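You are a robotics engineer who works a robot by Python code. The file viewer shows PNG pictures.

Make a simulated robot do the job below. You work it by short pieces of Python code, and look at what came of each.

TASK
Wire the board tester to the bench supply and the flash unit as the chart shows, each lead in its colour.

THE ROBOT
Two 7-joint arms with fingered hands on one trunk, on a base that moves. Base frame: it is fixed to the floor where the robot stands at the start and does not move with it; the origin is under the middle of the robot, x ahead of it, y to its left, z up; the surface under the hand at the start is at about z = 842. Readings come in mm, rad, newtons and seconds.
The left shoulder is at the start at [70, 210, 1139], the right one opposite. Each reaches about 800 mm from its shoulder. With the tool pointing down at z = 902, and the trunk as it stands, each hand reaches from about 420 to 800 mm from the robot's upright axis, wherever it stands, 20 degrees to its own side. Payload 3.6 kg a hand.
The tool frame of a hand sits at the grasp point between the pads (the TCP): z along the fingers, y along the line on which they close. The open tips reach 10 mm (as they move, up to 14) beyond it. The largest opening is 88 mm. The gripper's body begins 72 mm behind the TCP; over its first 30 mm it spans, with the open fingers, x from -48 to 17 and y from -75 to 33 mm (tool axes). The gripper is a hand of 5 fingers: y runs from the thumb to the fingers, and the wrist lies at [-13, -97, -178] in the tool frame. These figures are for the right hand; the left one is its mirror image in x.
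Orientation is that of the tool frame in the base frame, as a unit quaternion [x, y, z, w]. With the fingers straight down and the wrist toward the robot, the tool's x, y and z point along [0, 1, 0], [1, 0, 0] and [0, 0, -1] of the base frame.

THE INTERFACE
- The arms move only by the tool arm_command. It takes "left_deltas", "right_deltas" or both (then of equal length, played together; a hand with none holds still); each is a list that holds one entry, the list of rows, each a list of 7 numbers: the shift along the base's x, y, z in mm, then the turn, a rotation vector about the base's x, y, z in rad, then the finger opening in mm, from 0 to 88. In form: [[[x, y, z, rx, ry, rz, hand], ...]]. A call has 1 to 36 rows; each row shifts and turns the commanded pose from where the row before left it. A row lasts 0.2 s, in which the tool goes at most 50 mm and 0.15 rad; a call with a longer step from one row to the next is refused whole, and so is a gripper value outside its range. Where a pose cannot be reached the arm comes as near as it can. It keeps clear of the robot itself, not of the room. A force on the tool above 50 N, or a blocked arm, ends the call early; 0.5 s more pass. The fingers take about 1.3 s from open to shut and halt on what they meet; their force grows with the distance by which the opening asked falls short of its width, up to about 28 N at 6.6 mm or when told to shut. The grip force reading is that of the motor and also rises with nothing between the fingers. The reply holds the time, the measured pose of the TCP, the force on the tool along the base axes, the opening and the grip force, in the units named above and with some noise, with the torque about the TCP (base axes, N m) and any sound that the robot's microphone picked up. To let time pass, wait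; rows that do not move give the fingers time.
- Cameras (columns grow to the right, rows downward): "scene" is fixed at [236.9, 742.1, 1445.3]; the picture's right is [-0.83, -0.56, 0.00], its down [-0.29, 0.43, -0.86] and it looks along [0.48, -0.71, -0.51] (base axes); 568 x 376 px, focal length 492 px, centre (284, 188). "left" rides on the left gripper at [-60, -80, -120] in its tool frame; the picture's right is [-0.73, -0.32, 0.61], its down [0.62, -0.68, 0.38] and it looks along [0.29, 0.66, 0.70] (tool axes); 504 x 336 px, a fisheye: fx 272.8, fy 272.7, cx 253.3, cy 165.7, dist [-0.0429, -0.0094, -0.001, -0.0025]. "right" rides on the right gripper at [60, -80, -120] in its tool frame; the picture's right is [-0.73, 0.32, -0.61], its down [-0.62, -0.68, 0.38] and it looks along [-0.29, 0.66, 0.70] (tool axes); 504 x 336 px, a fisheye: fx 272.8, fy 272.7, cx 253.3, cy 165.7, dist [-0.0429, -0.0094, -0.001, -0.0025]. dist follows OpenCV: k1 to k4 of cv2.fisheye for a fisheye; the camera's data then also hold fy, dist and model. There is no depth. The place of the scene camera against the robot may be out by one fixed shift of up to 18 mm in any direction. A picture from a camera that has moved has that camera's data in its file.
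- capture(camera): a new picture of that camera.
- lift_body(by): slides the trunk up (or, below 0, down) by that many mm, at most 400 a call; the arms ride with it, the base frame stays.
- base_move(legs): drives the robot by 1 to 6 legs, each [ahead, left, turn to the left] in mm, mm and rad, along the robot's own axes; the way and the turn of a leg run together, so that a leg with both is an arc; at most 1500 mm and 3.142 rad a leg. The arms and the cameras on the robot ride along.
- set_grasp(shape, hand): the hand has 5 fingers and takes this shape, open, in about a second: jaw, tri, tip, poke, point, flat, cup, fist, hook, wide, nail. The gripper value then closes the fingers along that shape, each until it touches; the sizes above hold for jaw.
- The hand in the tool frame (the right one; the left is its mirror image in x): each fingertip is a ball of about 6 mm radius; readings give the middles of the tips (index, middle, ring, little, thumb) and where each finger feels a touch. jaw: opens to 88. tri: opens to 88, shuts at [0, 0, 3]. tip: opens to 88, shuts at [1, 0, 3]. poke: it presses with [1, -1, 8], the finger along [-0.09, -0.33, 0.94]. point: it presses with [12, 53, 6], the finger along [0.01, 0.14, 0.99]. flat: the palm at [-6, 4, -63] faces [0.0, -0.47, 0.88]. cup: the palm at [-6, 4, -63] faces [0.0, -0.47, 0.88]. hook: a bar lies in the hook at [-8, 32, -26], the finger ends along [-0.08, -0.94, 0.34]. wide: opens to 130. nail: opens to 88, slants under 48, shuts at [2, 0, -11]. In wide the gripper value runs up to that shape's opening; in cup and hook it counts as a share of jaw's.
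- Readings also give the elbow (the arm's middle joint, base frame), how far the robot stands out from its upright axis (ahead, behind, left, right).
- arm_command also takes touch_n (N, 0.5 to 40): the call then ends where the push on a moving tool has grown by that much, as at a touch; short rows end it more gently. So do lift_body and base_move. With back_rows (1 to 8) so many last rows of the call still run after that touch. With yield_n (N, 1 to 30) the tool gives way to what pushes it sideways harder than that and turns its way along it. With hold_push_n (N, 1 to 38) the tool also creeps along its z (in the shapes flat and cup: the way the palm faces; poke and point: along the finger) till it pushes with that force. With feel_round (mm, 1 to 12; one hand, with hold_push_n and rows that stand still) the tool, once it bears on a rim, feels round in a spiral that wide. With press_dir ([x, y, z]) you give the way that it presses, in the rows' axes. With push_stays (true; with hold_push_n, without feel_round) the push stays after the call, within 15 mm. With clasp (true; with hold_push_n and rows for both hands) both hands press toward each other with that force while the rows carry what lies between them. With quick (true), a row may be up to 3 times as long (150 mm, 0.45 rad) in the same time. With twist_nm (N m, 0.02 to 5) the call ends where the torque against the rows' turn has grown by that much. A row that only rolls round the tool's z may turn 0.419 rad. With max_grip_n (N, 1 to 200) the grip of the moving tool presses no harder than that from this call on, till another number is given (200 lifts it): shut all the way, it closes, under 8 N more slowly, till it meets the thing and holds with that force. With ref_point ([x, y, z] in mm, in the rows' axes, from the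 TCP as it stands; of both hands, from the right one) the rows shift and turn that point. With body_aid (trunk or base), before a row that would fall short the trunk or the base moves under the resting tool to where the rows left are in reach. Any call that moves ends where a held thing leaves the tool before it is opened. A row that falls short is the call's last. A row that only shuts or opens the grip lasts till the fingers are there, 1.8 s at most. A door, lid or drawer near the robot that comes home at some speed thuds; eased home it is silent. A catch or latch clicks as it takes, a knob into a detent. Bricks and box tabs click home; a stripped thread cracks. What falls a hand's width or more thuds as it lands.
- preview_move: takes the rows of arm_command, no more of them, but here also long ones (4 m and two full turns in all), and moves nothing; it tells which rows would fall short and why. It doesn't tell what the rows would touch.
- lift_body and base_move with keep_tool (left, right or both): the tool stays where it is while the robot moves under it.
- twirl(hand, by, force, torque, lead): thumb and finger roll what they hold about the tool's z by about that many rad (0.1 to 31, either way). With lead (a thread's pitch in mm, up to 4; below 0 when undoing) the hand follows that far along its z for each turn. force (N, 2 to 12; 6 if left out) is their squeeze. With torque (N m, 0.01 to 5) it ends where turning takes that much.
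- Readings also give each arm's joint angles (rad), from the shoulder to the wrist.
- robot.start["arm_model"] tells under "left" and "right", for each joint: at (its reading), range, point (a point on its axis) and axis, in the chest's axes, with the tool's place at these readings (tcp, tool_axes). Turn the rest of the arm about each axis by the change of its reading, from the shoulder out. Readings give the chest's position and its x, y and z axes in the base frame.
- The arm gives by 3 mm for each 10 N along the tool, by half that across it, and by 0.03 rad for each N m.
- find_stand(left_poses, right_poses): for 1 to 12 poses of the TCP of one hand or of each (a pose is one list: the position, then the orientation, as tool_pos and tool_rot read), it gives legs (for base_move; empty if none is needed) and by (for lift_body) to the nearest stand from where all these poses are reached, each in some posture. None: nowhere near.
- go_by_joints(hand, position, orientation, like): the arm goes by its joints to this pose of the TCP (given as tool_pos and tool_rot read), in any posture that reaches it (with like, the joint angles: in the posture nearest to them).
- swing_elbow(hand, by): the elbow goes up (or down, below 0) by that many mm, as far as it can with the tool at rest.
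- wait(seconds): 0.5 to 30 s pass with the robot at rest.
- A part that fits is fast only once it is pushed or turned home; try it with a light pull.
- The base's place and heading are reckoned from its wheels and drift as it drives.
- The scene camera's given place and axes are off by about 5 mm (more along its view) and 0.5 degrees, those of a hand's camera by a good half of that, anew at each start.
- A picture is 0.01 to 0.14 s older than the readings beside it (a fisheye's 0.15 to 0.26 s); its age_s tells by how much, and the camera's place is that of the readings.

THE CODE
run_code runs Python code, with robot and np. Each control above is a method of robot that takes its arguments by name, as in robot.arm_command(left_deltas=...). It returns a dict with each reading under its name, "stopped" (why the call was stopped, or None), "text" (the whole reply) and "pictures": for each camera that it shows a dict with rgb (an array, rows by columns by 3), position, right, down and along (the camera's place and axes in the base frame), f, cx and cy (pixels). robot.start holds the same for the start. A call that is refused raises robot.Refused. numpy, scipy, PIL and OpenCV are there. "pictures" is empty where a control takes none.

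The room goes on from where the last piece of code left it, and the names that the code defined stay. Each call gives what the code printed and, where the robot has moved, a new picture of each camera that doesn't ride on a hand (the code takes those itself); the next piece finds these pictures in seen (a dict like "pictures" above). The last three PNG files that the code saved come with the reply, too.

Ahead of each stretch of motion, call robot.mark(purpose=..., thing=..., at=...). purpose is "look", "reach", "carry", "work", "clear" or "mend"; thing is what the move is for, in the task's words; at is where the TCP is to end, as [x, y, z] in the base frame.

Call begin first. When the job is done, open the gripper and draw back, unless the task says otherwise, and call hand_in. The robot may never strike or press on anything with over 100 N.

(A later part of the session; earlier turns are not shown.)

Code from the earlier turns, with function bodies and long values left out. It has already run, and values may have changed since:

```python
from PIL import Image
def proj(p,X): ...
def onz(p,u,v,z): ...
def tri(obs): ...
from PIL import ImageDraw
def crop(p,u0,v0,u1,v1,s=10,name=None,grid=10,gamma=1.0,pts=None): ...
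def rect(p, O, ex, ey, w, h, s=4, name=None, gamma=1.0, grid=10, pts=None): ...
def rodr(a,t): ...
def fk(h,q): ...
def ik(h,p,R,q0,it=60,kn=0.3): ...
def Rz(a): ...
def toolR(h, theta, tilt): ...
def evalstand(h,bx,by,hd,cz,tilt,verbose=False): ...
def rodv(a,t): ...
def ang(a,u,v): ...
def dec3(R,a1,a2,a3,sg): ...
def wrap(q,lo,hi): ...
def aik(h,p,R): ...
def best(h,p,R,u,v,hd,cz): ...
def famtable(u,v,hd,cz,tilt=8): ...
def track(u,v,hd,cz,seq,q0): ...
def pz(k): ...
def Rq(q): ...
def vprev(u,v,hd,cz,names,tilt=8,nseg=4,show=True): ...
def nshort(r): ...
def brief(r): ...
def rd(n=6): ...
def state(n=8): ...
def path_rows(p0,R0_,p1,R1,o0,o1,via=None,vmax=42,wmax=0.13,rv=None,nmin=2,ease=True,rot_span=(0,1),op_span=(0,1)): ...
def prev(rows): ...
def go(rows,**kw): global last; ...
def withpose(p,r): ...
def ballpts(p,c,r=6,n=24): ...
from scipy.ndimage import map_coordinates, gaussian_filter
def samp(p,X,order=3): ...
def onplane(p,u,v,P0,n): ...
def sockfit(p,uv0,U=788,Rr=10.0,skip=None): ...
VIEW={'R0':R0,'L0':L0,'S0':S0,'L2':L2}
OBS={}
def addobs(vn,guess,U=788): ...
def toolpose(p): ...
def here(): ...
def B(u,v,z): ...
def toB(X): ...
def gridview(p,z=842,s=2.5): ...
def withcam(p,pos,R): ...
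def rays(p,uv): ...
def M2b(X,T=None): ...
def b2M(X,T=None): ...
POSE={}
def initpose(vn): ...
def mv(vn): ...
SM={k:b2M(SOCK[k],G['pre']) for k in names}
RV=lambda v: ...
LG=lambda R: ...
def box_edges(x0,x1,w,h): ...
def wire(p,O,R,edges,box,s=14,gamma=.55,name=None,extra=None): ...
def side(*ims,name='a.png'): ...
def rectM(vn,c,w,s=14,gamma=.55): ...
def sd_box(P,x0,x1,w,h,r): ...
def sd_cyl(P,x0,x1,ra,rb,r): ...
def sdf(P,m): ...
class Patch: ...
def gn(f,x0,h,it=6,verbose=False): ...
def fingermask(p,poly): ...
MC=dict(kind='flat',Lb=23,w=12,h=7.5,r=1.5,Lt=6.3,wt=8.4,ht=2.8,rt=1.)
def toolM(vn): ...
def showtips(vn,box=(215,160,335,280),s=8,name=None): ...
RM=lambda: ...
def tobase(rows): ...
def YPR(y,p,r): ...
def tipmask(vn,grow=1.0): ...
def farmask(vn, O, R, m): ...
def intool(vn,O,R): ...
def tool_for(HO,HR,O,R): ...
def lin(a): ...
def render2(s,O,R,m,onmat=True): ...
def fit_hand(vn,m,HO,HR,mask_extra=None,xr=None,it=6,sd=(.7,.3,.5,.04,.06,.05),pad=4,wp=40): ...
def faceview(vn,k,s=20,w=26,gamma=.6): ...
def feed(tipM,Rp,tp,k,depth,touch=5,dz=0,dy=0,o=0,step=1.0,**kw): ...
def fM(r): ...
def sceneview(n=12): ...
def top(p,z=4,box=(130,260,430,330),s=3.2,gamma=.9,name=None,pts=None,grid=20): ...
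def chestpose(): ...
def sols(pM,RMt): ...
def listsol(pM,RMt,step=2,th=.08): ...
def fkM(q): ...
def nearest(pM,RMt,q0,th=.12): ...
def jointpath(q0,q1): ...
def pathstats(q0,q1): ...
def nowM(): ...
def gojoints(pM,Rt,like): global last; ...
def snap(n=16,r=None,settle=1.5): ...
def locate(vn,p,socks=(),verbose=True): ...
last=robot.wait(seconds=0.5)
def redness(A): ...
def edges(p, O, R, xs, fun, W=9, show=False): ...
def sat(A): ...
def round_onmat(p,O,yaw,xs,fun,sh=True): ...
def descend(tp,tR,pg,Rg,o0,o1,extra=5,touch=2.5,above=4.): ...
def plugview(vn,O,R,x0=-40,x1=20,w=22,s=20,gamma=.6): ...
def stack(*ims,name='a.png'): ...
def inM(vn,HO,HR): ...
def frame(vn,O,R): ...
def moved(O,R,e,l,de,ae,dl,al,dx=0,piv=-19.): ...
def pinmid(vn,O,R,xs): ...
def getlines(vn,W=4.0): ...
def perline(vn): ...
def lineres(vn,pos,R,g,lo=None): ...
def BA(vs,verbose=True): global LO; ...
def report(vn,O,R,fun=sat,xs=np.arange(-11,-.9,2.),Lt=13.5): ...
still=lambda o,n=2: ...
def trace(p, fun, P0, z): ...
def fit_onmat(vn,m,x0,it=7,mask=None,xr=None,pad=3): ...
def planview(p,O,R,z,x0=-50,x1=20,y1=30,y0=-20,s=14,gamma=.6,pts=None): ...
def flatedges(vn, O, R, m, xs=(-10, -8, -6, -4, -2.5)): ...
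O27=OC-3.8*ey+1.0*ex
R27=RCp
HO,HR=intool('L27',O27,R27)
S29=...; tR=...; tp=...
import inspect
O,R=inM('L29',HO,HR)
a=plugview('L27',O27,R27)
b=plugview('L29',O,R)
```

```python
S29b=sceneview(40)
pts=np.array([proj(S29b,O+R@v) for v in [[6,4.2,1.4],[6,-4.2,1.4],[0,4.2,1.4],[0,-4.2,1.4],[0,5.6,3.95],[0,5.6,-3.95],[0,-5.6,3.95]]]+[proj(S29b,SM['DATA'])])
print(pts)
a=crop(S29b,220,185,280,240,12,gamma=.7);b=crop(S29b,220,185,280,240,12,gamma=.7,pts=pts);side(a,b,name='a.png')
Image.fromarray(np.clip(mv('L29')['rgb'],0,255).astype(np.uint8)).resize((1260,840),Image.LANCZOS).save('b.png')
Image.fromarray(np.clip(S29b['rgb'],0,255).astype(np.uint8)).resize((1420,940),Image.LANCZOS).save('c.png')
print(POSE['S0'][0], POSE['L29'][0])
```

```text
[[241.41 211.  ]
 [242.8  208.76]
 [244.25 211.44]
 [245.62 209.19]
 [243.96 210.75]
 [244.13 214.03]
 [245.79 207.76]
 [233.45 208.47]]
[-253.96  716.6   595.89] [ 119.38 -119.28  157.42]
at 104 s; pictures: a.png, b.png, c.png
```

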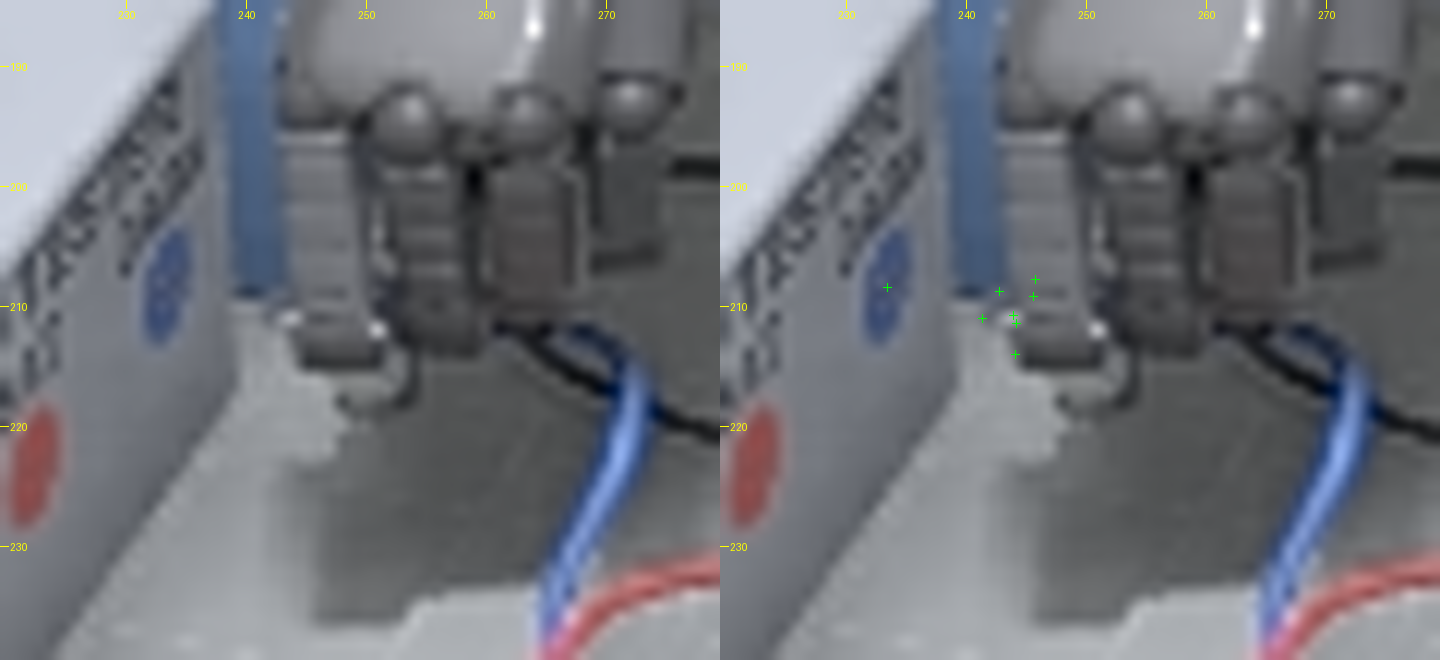

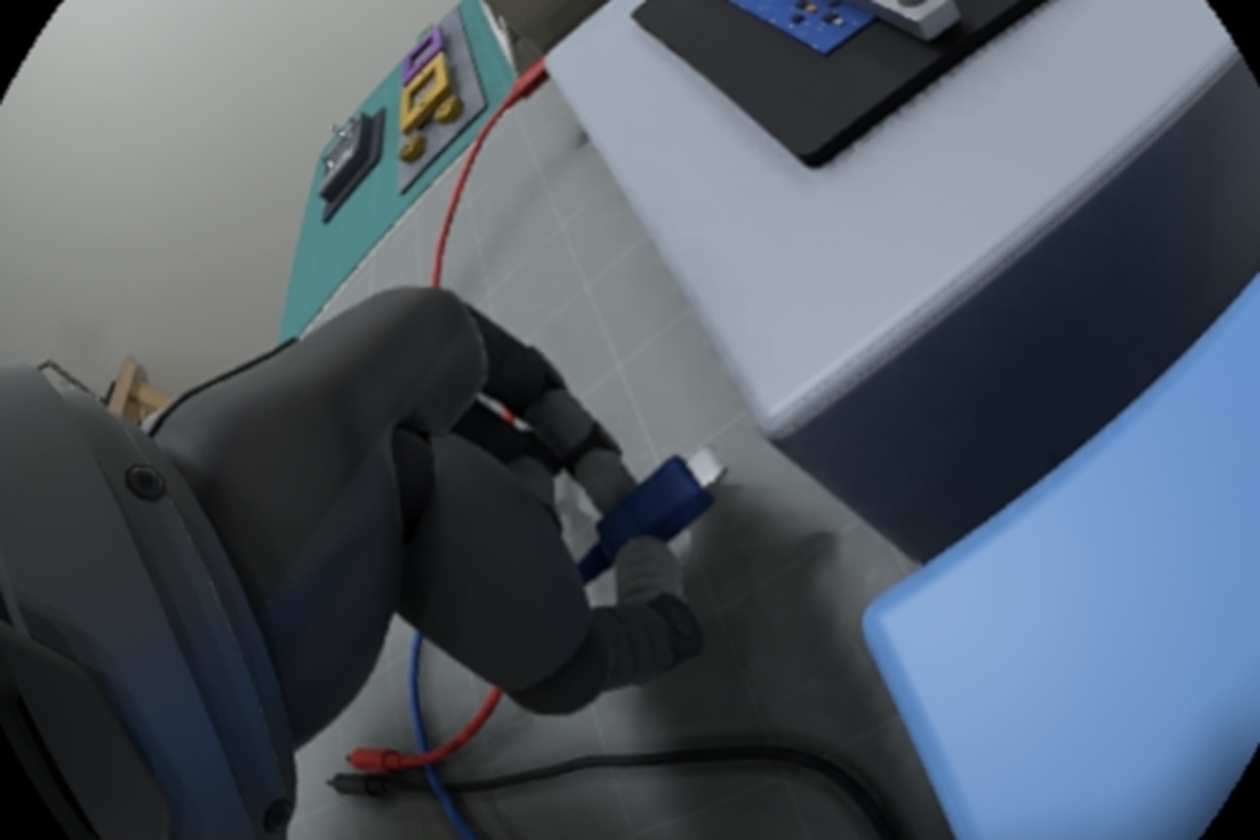

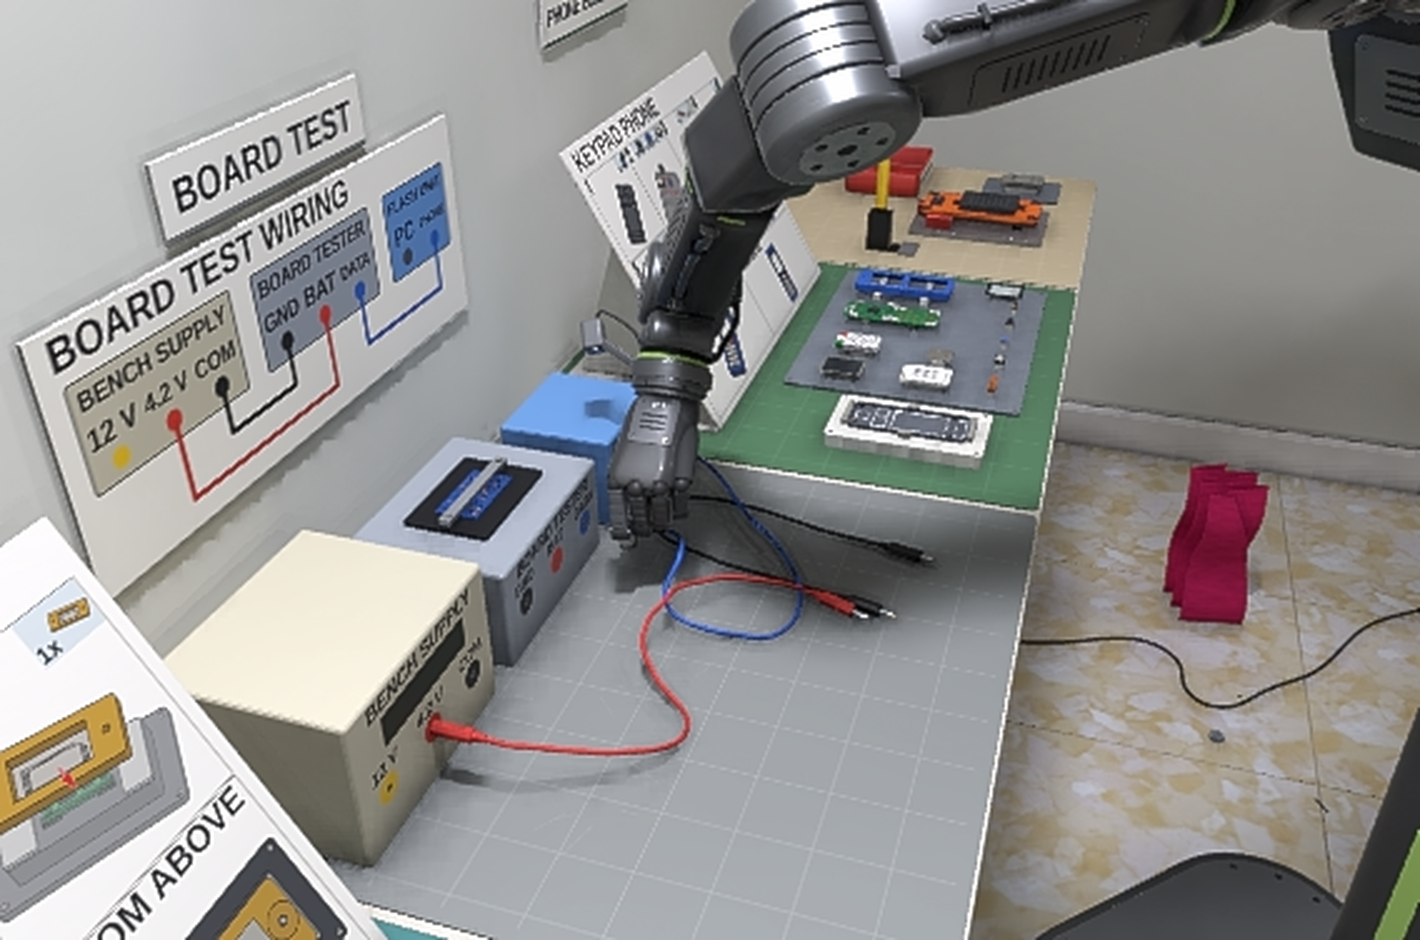

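```python
L29b=snap(60,settle=.2);print(np.abs(L29b['rgb']-mv('L29')['rgb']).mean())
VIEW['L29']['rgb']=(L29b['rgb']*60+mv('L29')['rgb']*16)/76
def edgefit(vn,O,R,P0,P1,fun,W=1.6,n=9,sg=1,sig=5):
    # offsets (mm, in the image plane at the plug) of an edge from the model line P0-P1 (plug axes)
    p=mv(vn);A=O+R@P0;B=O+R@P1;out=[];t=np.arange(-W,W,.04)
    for s in np.linspace(0,1,n):
        c=A+(B-A)*s;los=p['position']-c;los/=np.linalg.norm(los);nn=np.cross(B-A,los);nn/=np.linalg.norm(nn);d=(B-A)/np.linalg.norm(B-A)
        F=np.mean([fun(samp(p,c+d*k+t[:,None]*nn)) for k in(-.4,0,.4)],0);g=np.gradient(gaussian_filter(F,sig,mode='nearest'))*sg;out.append(t[g.argmax()])
    return np.array(out)
lum=lambda A:A.mean(-1)
for vn,(Oo,Rr) in (('L27',(O27,R27)),('L29',(O,R))):
    for nm,P0,P1,sg in (('shoulder',[0,-1.5,3.95],[0,5.2,3.95],1),('tip near',[0.8,-4.0,1.0],[4.8,-4.0,1.0],1),('tip front',[6,-3,1.4],[6,3,1.4],-1)):
        o=edgefit(vn,Oo,Rr,np.array(P0,float),np.array(P1,float),lum,sg=sg);o2=edgefit(vn,Oo,Rr,np.array(P0,float),np.array(P1,float),lum,sg=-sg);print(vn,nm,o,o2)
def contrast(im,lo,hi): 
    a=np.asarray(im).astype(float);return Image.fromarray(np.clip((a-lo)/(hi-lo)*255,0,255).astype(np.uint8))
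a=plugview('L27',O27,R27,x0=-12,x1=12,w=20,s=28,gamma=1);b=plugview('L29',O,R,x0=-12,x1=12,w=20,s=28,gamma=1)
side(contrast(a,0,130),contrast(b,60,180),name='a.png')
a=plugview('L27',O27,R27,x0=-38,x1=8,w=20,s=24,gamma=1);b=plugview('L29',O,R,x0=-38,x1=8,w=20,s=24,gamma=1)
stack(contrast(a,0,70),contrast(b,0,70),name='b.png')
```

```text
1.5846039225875534
L27 shoulder [ 0.04 -0.04  0.    0.04 -0.08 -0.08  1.32  1.2   0.96] [-1.24 -1.36 -1.36 -1.4  -1.4  -1.28 -0.44 -0.6  -0.84]
L27 tip near [-1.04 -0.92 -0.92 -1.04 -1.16 -1.24 -1.12 -1.16 -1.28] [0.4  0.4  0.44 0.48 0.52 0.52 0.44 0.4  0.36]
L27 tip front [ 0.32  0.24  0.2   0.28  0.28  0.12  0.   -0.12 -0.2 ] [1.48 1.56 1.52 1.44 1.36 1.32 1.36 1.4  1.32]
L29 shoulder [ 0.88  0.8   0.64  0.52  0.56  0.52  0.24 -0.12 -0.36] [-0.52 -0.6  -0.84 -0.96 -0.88 -1.12 -1.36 -1.44 -1.48]
L29 tip near [-1.32 -1.4  -1.44 -1.44 -1.36 -1.36 -1.44  1.12  1.  ] [-0.12 -0.12 -0.12 -0.04  0.04  0.04 -0.04 -0.16 -0.24]
L29 tip front [-0.32 -0.32 -0.32 -0.4  -0.56 -0.64 -0.48 -0.32 -0.52] [1.4  1.56 1.4  1.24 1.28 1.44 1.36 1.28 1.2 ]
at 104 s; pictures: a.png, b.png
```

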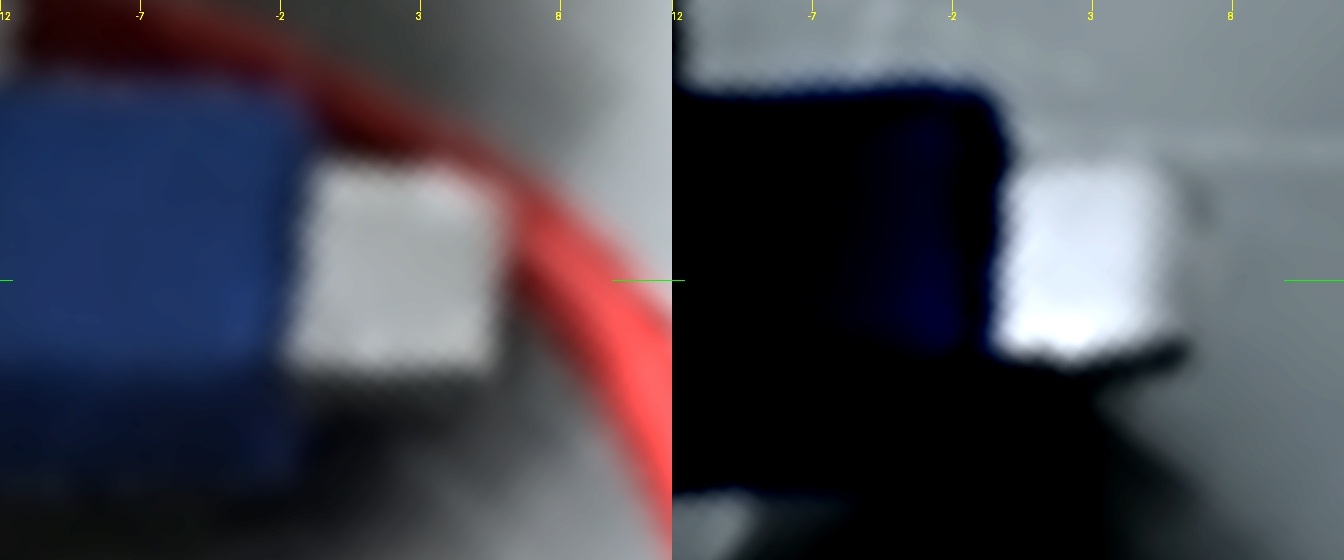

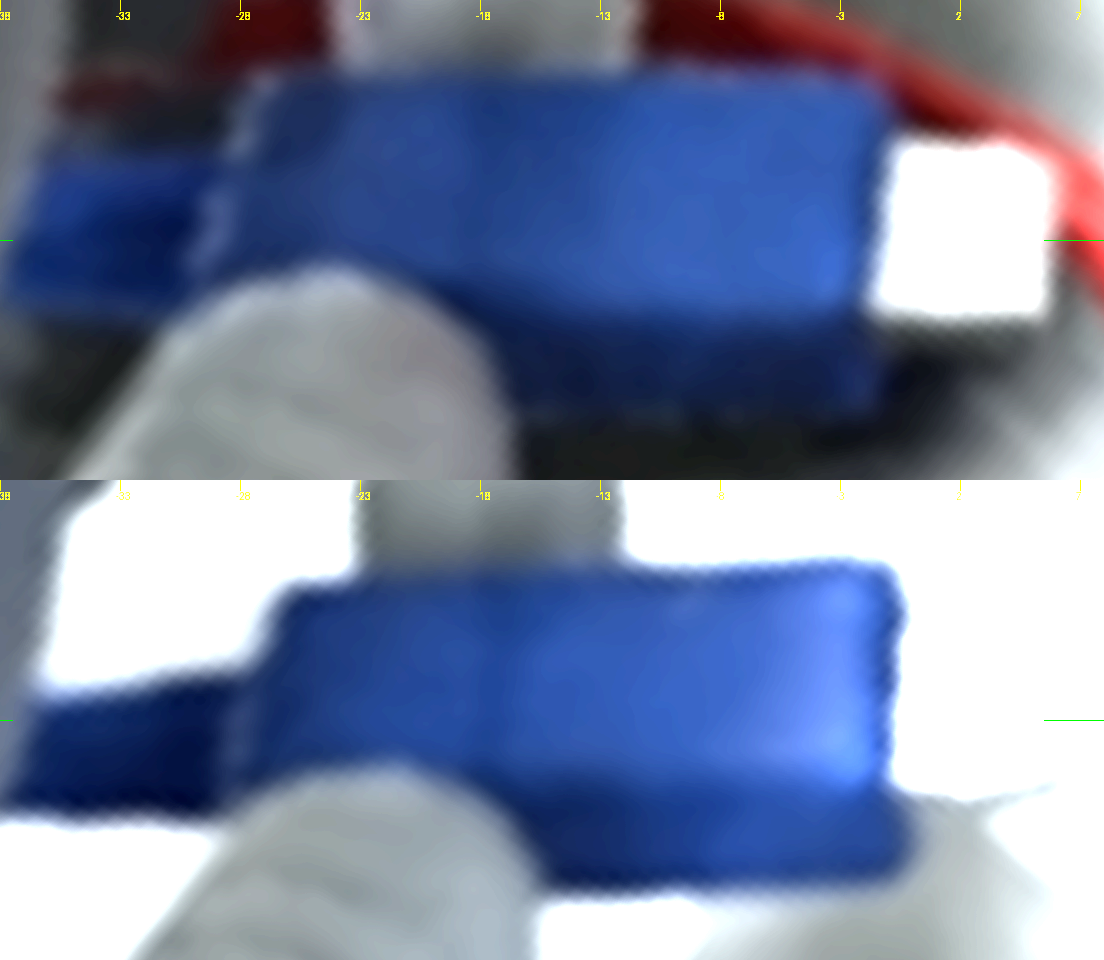

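```python
for vn in ('L27','L28','L29'):
    if vn in VIEW: print(vn,np.array(VIEW[vn]['tips'])[[0,1,4]].round(2))
print(flatedges('L27',O27,R27,MC,xs=(-15,-12,-10,-8,-6,-4,-2.5)))
print(flatedges('L29',O,R,MC,xs=(-15,-12,-10,-8,-6,-4,-2.5)))
e,l=frame('L29',O,R);print(e,l)
a=showtips('L27');b=showtips('L29');side(a,b,name='a.png')
print(last['text'])
```

```text
L27 [[ -3.4  10.1  -9.6]
 [  7.2  -2.8 -44.6]
 [ -2.2 -12.1 -12.3]]
L28 [[ -2.5   9.5  -9.8]
 [  6.9  -2.2 -49.4]
 [ -1.3 -11.9 -11.5]]
L29 [[ -2.5   9.5  -9.8]
 [  6.9  -2.2 -49.4]
 [ -2.9 -11.6 -11.5]]
[[ 0.4   0.55  0.7   0.6   0.6   0.4   0.15]
 [-0.75 -0.9  -0.85 -0.85 -0.9  -0.9  -0.9 ]]
[[-0.1  -0.1  -0.25 -0.15 -0.    0.2   0.2 ]
 [-0.55 -0.65 -0.5  -0.55 -0.5  -0.45 -0.35]]
[-0.04  0.81  0.58] [ 0.02 -0.58  0.81]
time_s: 104.3
left_tool_pos: [742.5, 101.1, 876.5]
left_tool_rot: [-0.161, 0.987, 0.002, 0.002]
left_ft_force: [-0.4, 0.0, 0.5]
left_mean force: [-0.05, 0.16, -0.47]
left_wrist_torque: [-0.02, -0.03, -0.01]
left_opening: 8.0
left_grip_force: 12.1
left_shape: nail
left_fingertips: [[-2.5, 9.5, -9.8], [6.9, -2.2, -49.4], [22.3, -4.3, -55.0], [31.1, -5.4, -58.7], [-2.9, -11.6, -11.5]]
left_touch: [[-1.3, 5.0, -8.6], -, -, -, [-2.4, -8.5, -9.2]]
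left_joint angles: [0.979, 1.236, -1.775, 1.377, -1.974, 1.368, -0.384]
left_elbow: [582.9, 114.4, 1262.5]
right_tool_pos: [638.2, -586.4, 1358.7]
right_tool_rot: [0.861, 0.509, -0.001, -0.001]
right_ft_force: [0.1, 0.4, 0.5]
right_mean force: [0.03, -0.01, 0.03]
right_wrist_torque: [-0.01, 0.0, 0.02]
right_opening: 87.5
right_grip_force: 0.0
right_shape: jaw
right_fingertips: [[5.1, 49.0, 1.4], [-8.6, 49.9, 3.7], [-22.5, 50.0, 0.3], [-36.7, 48.0, -15.5], [0.1, -49.9, 1.4]]
right_joint angles: [2.128, 0.571, -1.686, 1.649, 1.482, -1.415, 1.089]
right_elbow: [291.4, -686.2, 1479.3]
left joints allow a turn about the tool's z of: [1.222, -1.222]
trunk travel left (down, up): [-872.0, 68.0]
robot x, y, heading: [194.8, -233.0, -0.503]
stands out: [624.0, 267.0, 594.0, 417.0]
chest position: [197.3, -232.8, 1338.7]
chest axes: [[0.8764, -0.4816, -0.0026], [0.4816, 0.8764, -0.0011], [0.0028, -0.0002, 1.0]]
at 104 s; pictures: a.png
```

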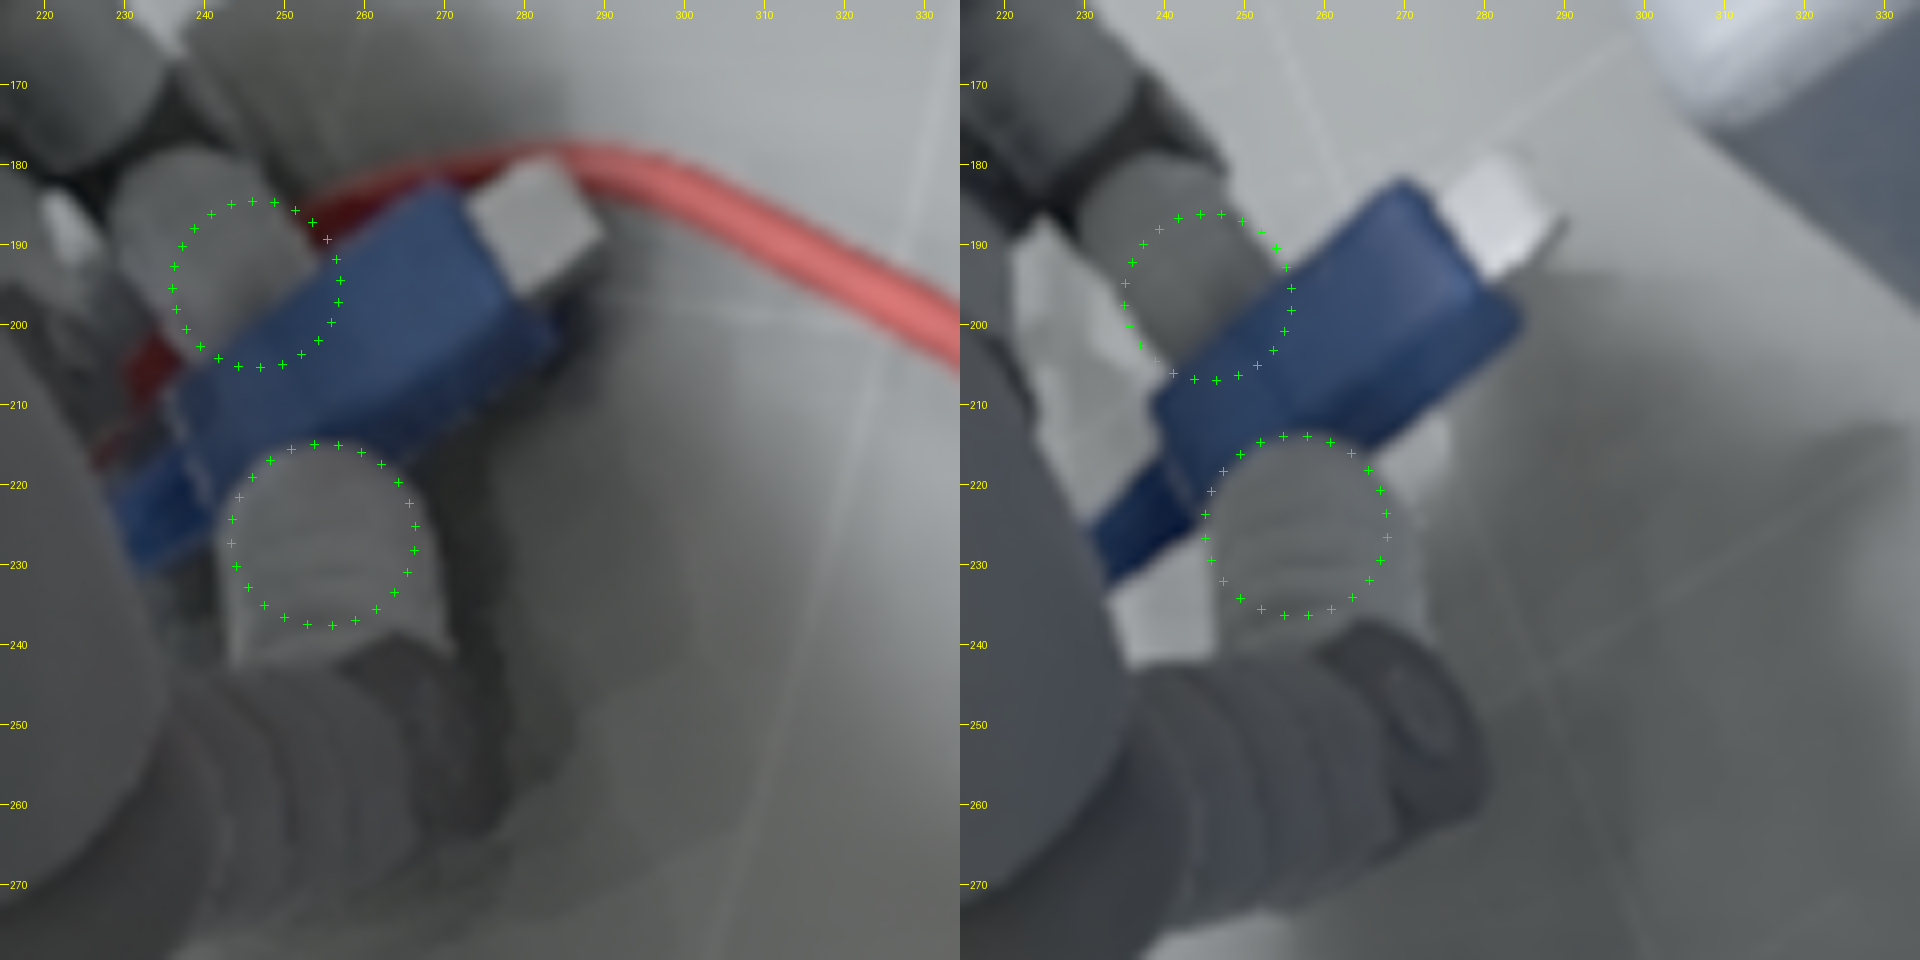

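```python
tp,tR=toolM('L29')
tipM=O+R@[6.8,0.3,0];Rp=R@Rz(np.radians(2.2))
robot.mark(purpose='work',thing='blue lead, small plug into DATA',at=M2b(np.array([80,-40,35])).tolist())
r=feed(tipM,Rp,tp,'DATA',depth=7,touch=3)
print(fM(last),nowM()[0], b2M(VIEW['L29']['tp']))
```

```text
corr [14.87 -0.04 -0.37] [-0.33  0.23 -4.97] 15
preview: every row is in reach
{'time_s': 107.2, 'stopped': "stopped in row 12 (left hand): the force on the tool changed by as much as was asked; the commanded pose now lies on the row's line, as far along as the tool got", 'tool_pos': [761.8, 108.8, 875.5], 'tool_rot': [-0.121, 0.993, 0.001, 0.0], 'ft_force': [-2.6, -0.2, -0.8], 'wrist_torque': [0.0, -0.05, -0.01], 'opening': 6.8, 'grip_force': 11.8, 'joint angles': [0.986, 1.211, -1.772, 1.307, -2.002, 1.339, -0.49], 'robot x, y, heading': [194.7, -233.0, -0.503], 'chest position': [197.1, -233.1, 1338.6]}
  > left_touch: [[-3.9, 5.8, -10.3], -, -, -, [-1.9, -7.1, -9.9]]
  > left joints allow a turn about the tool's z of: [1.222, -1.047]
  > stopped in row 12 (left hand): the force on the tool changed by as much as was asked; the commanded pose now lies on the row's line, as far along as the tool got
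[-2.56  0.5  -0.8 ] [ 74.16 -39.55  33.97] [ 54.23 -40.24  35.23]
at 107 s; pictures: scene
```

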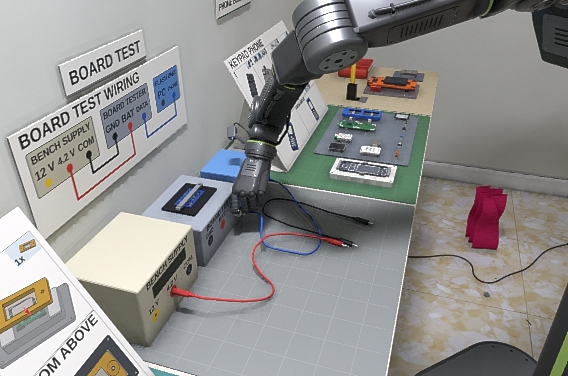

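```python
p=snap(30);tp,tR=locate('L30',p);S30=sceneview(30)
O30,R30=inM('L30',HO,HR);print(O30,R30)
stack(plugview('L29',O,R),plugview('L30',O30,R30),name='a.png')
Image.fromarray(np.clip(p['rgb'],0,255).astype(np.uint8)).resize((1260,840),Image.LANCZOS).save('b.png')
crop(S30,215,185,275,240,14,'c.png',gamma=.7)
print(np.array(p['tips'])[[0,4]])
```

```text
L30 lines 114 med 0.05 [] tool [ 75.41 -39.51  35.31] sd [0.2  0.17 0.32] reading [ 74.88 -37.98  34.23] rot vs reading [ 0.08 -0.07 -0.02]
[ 96.36 -39.3   42.23] [[ 1.    0.03 -0.  ]
 [-0.03  1.   -0.01]
 [ 0.    0.01  1.  ]]
[[ -3.7   9.5 -10. ]
 [ -2.2 -12.4 -12.4]]
at 107 s; pictures: a.png, b.png, c.png
```

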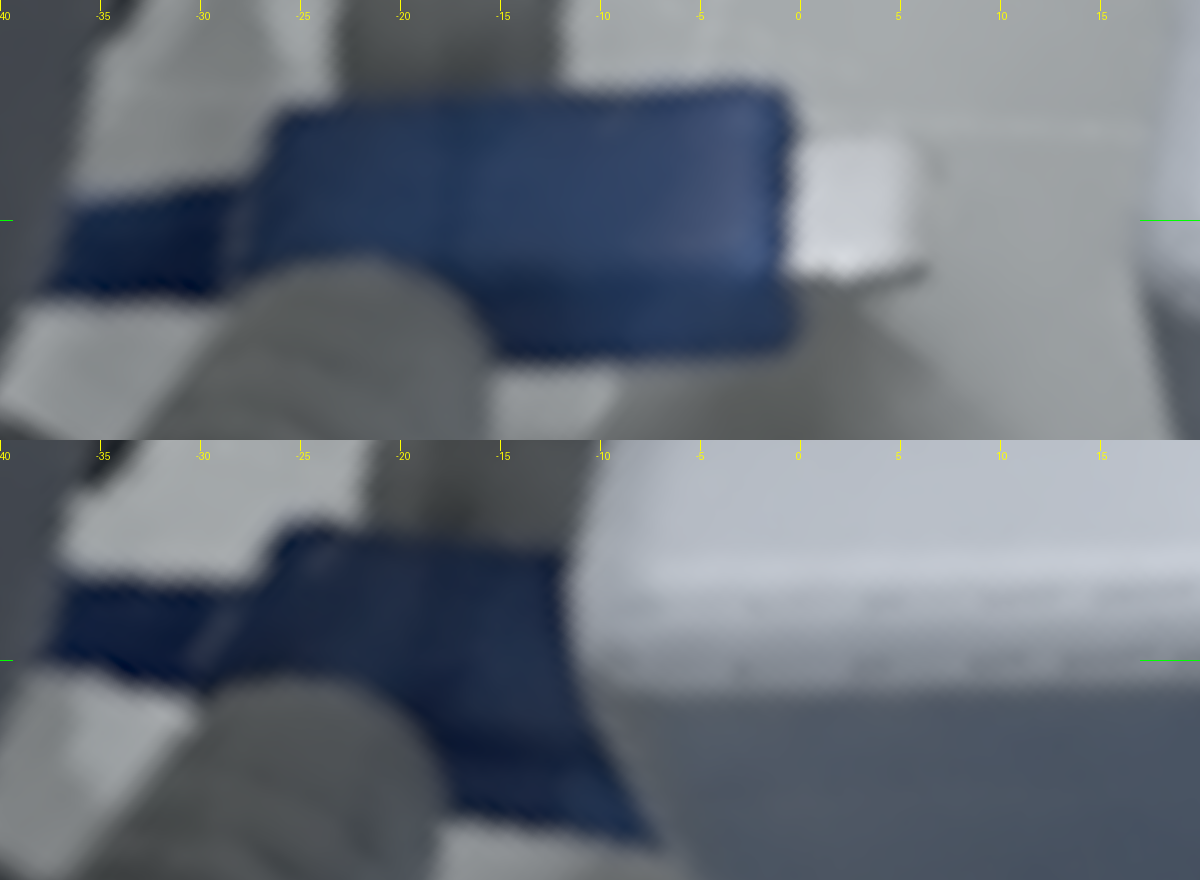

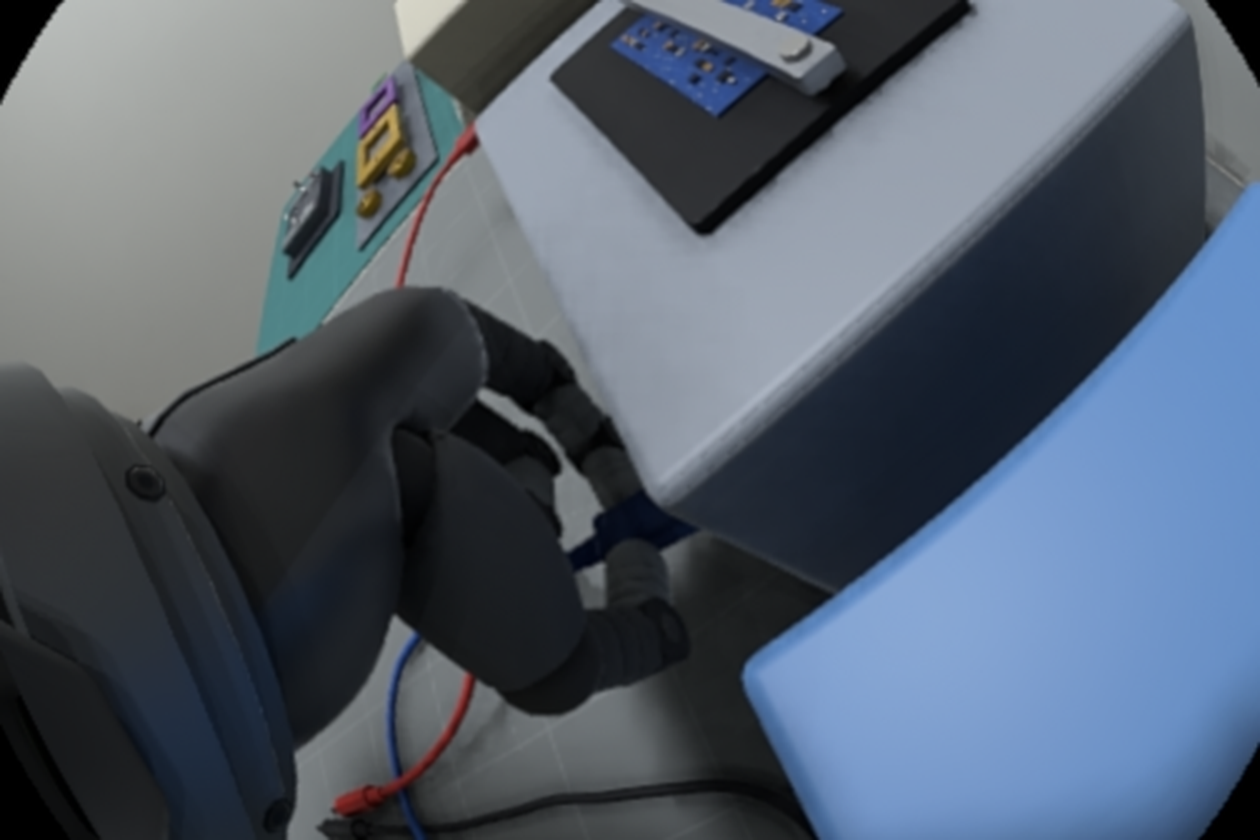

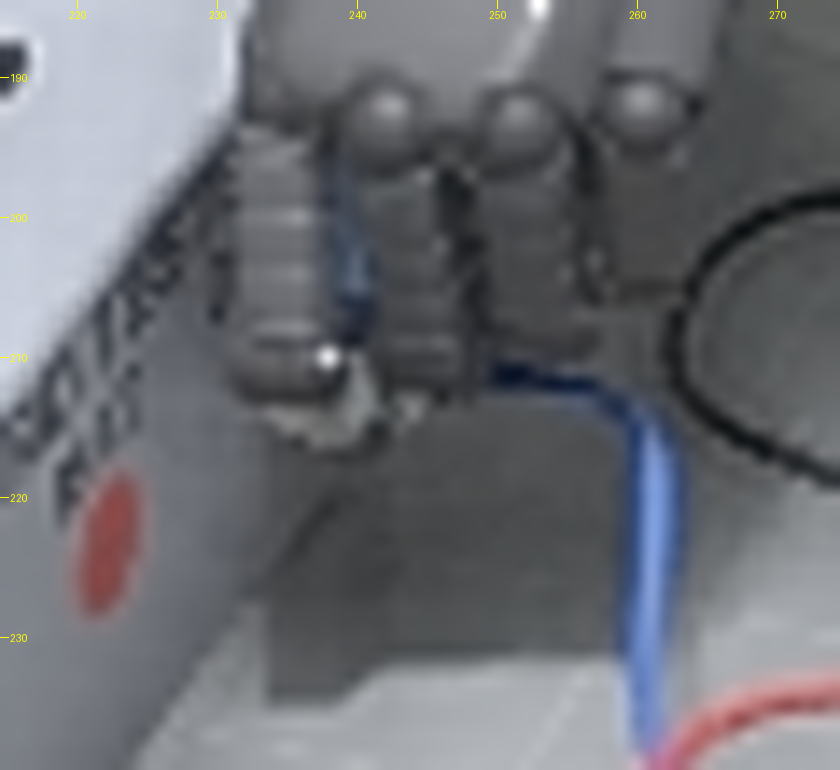

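```python
print([k for k in OBS if k[1]=='DATA'], list(VIEW.keys()))
ims=[]
for vn in VIEW:
    if vn not in POSE: continue
    p=mv(vn);d=p['position']-SM['DATA'];uv=proj(p,SM['DATA'])
    if d[0]<-20 and 0<uv[0]<p['rgb'].shape[1] and 0<uv[1]<p['rgb'].shape[0]:
        print(vn,d.round(0),uv.round(0))
        im=rect(p,SM['DATA']+[0,16,16],[0,-1,0],[0,0,-1],32,32,10,gamma=.7,grid=4);ImageDraw.Draw(im).text((150,300),vn,fill='red');ims.append(im)
W=5;im=Image.new('RGB',(320*W,320*((len(ims)+W-1)//W)))
for i,a in enumerate(ims): im.paste(a,(320*(i%W),320*(i//W)))
im.save('a.png')
```

```text
[('R0', 'DATA'), ('L0', 'DATA'), ('S0', 'DATA'), ('Lup', 'DATA'), ('Rup', 'DATA'), ('L2', 'DATA'), ('L3', 'DATA')] ['R0', 'L0', 'S0', 'L2', 'Lup', 'Rup', 'L3', 'L4', 'L5', 'L6', 'L7', 'L8', 'L9', 'L10', 'L11', 'L12', 'L13', 'L14', 'L15', 'L16', 'L17', 'L18', 'L19', 'L20', 'L21', 'L22', 'L23', 'L24', 'L25', 'L26', 'L27', 'L28', 'L29', 'L30']
R0 [-338.  -68.  395.] [113.  79.]
L0 [-339.  231.  372.] [350.  64.]
S0 [-355.  757.  554.] [233. 208.]
L2 [-191.  -28.  249.] [364. 112.]
Lup [-338.  231.  571.] [377. 117.]
Rup [-338.  -69.  594.] [ 96. 130.]
L3 [-174.  -20.  124.] [330.  37.]
L4 [-174.  -21.   91.] [308.   6.]
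L5 [-173.  -21.   91.] [309.   6.]
L11 [ -22. -116.  242.] [285.  51.]
L20 [-96.  23. 130.] [486. 100.]
L21 [-98.  31.  94.] [473.  44.]
L22 [-91.  25.  80.] [478.  36.]
L23 [-97.  20.  80.] [465.  27.]
L24 [-104.   14.   80.] [449.  19.]
L25 [-102.   15.   96.] [457.  46.]
L26 [-81.  30.  78.] [500.  51.]
L27 [-80.  30.  78.] [500.  52.]
L28 [-71. -91. 122.] [302. 122.]
at 107 s; pictures: a.png
```

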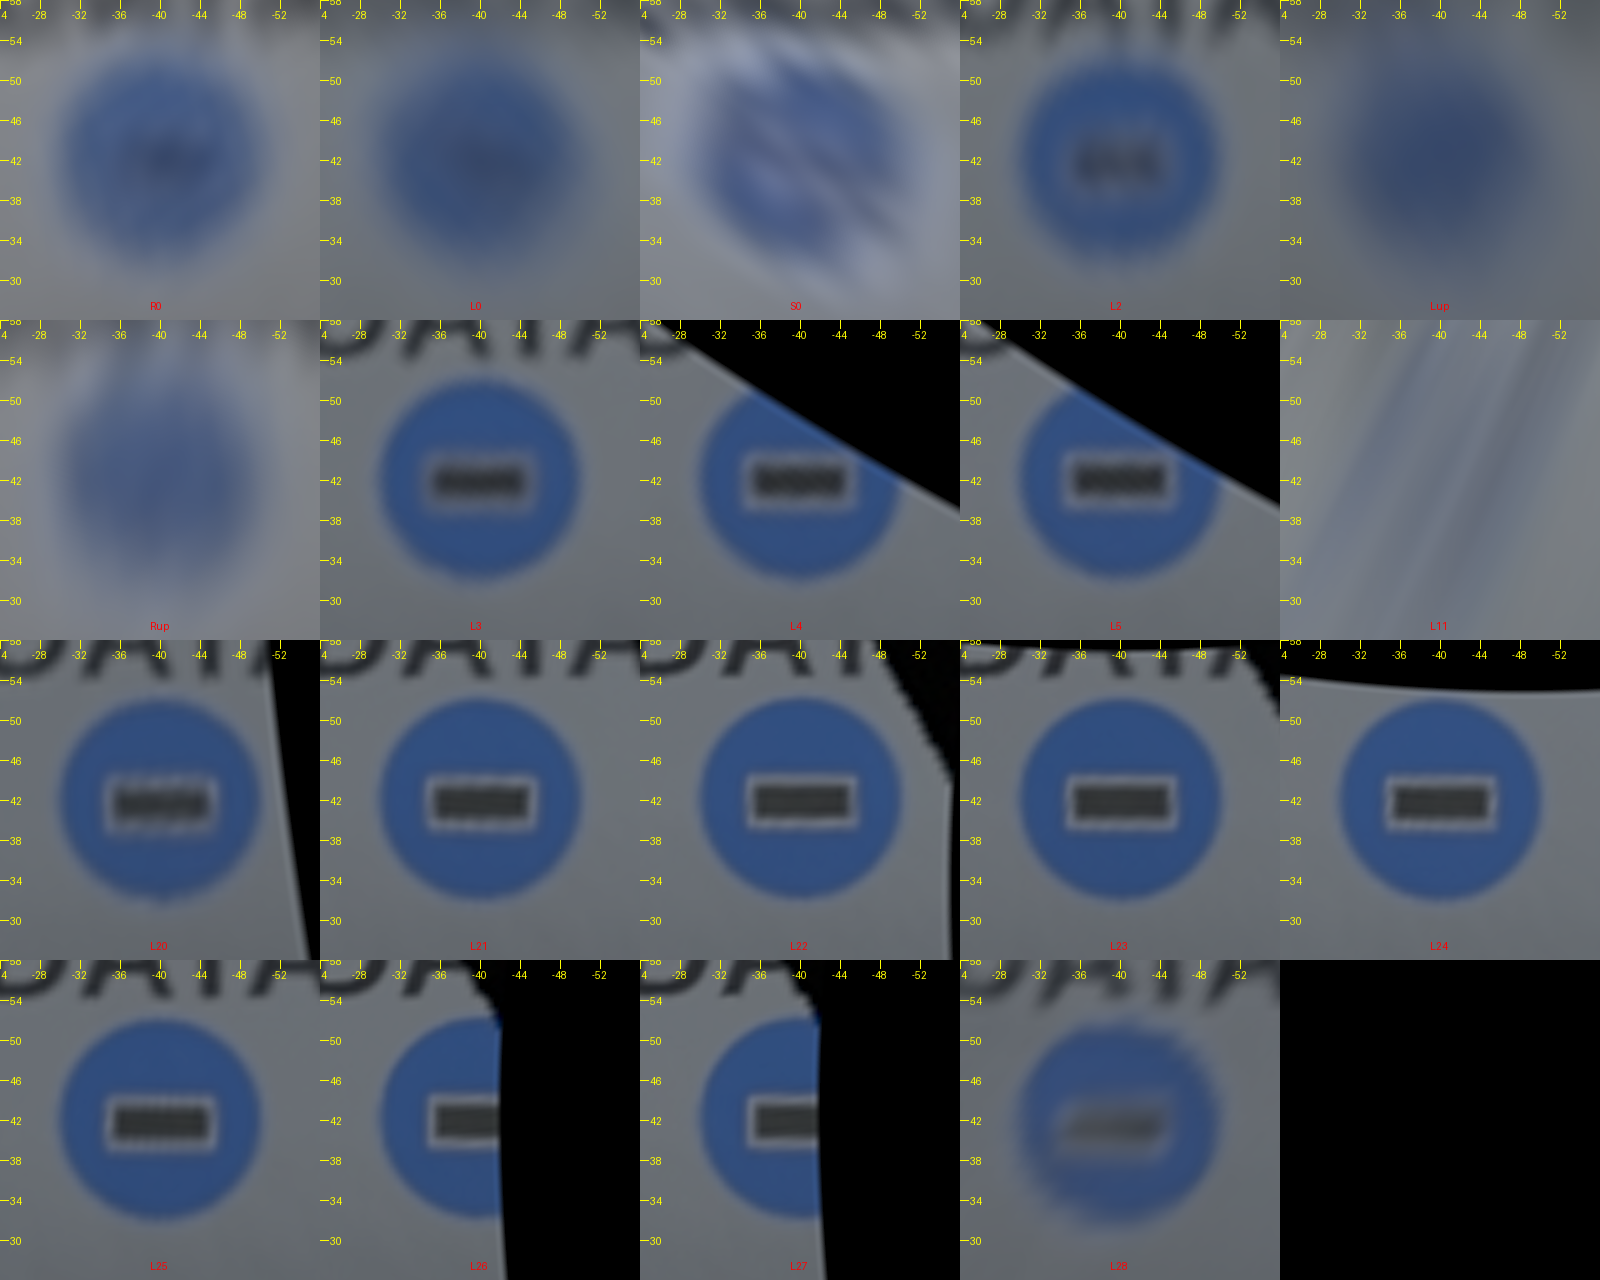

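```python
robot.mark(purpose='mend',thing='blue lead, small plug caught the rim of DATA',at=M2b(np.array([71,-39,35.2])).tolist())
go(tobase([[-1.5,0,0,0,0,0,0],[-1.5,0,0,0,0,0,0],[-1,0,0,0,0,0,0],[0]*7,[0]*7,[0]*7]))
print(fM(last))
p=snap(40);tp,tR=locate('L31',p)
O31,R31=inM('L31',HO,HR);print(O31,R31)
stack(plugview('L29',O,R),plugview('L30',O30,R30),plugview('L31',O31,R31),name='a.png')
print(np.array(p['tips'])[[0,4]])
print(flatedges('L31',O31,R31,MC,xs=(-24,-22,-20,-18,-16,-14,-12,-10,-8,-6,-4)))
print(flatedges('L29',O,R,MC,xs=(-24,-22,-20,-18,-16,-14,-12,-10,-8,-6,-4)))
```

```text
{'time_s': 108.7, 'stopped': None, 'tool_pos': [757.3, 107.5, 875.9], 'tool_rot': [-0.121, 0.993, 0.001, 0.0], 'ft_force': [0.4, -0.3, -0.5], 'wrist_torque': [-0.02, -0.01, 0.0], 'opening': 6.9, 'grip_force': 12.0, 'joint angles': [0.983, 1.22, -1.773, 1.33, -2.007, 1.342, -0.476], 'robot x, y, heading': [194.8, -233.0, -0.503], 'chest position': [198.1, -233.5, 1337.7]}
  > left_mean force: [0.04, 0.26, -0.03]
  > left_touch: [[-5.4, 4.6, -10.1], -, -, -, [-4.1, -7.5, -9.0]]
  > right_mean force: [-0.12, 0.05, -0.01]
  > left joints allow a turn about the tool's z of: [1.222, -1.047]
[ 0.11  0.24 -0.03]
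L31 lines 117 med 0.05 [] tool [ 71.13 -39.76  34.59] sd [0.17 0.16 0.31] reading [ 70.2  -38.03  34.63] rot vs reading [ 0.08  0.01 -0.07]
[ 92.08 -39.57  41.48] [[ 1.    0.03  0.  ]
 [-0.03  1.   -0.01]
 [-0.    0.01  1.  ]]
[[ -5.7   9.   -9.7]
 [ -3.5 -12.  -12.1]]
[[-1.4  -0.2  -0.15 -0.25 -0.35 -0.45 -0.85 -1.15 -1.5  -1.6  -2.05]
 [ 2.95 -3.   -3.    2.5   2.1  -1.3  -1.55 -1.9  -2.1  -2.3  -2.5 ]]
[[-0.9  -0.45 -0.35 -0.2  -0.1  -0.1  -0.1  -0.25 -0.15 -0.    0.2 ]
 [ 2.55  2.65  2.55  2.5   2.2  -0.6  -0.65 -0.5  -0.55 -0.5  -0.45]]
at 109 s; pictures: scene, a.png
```

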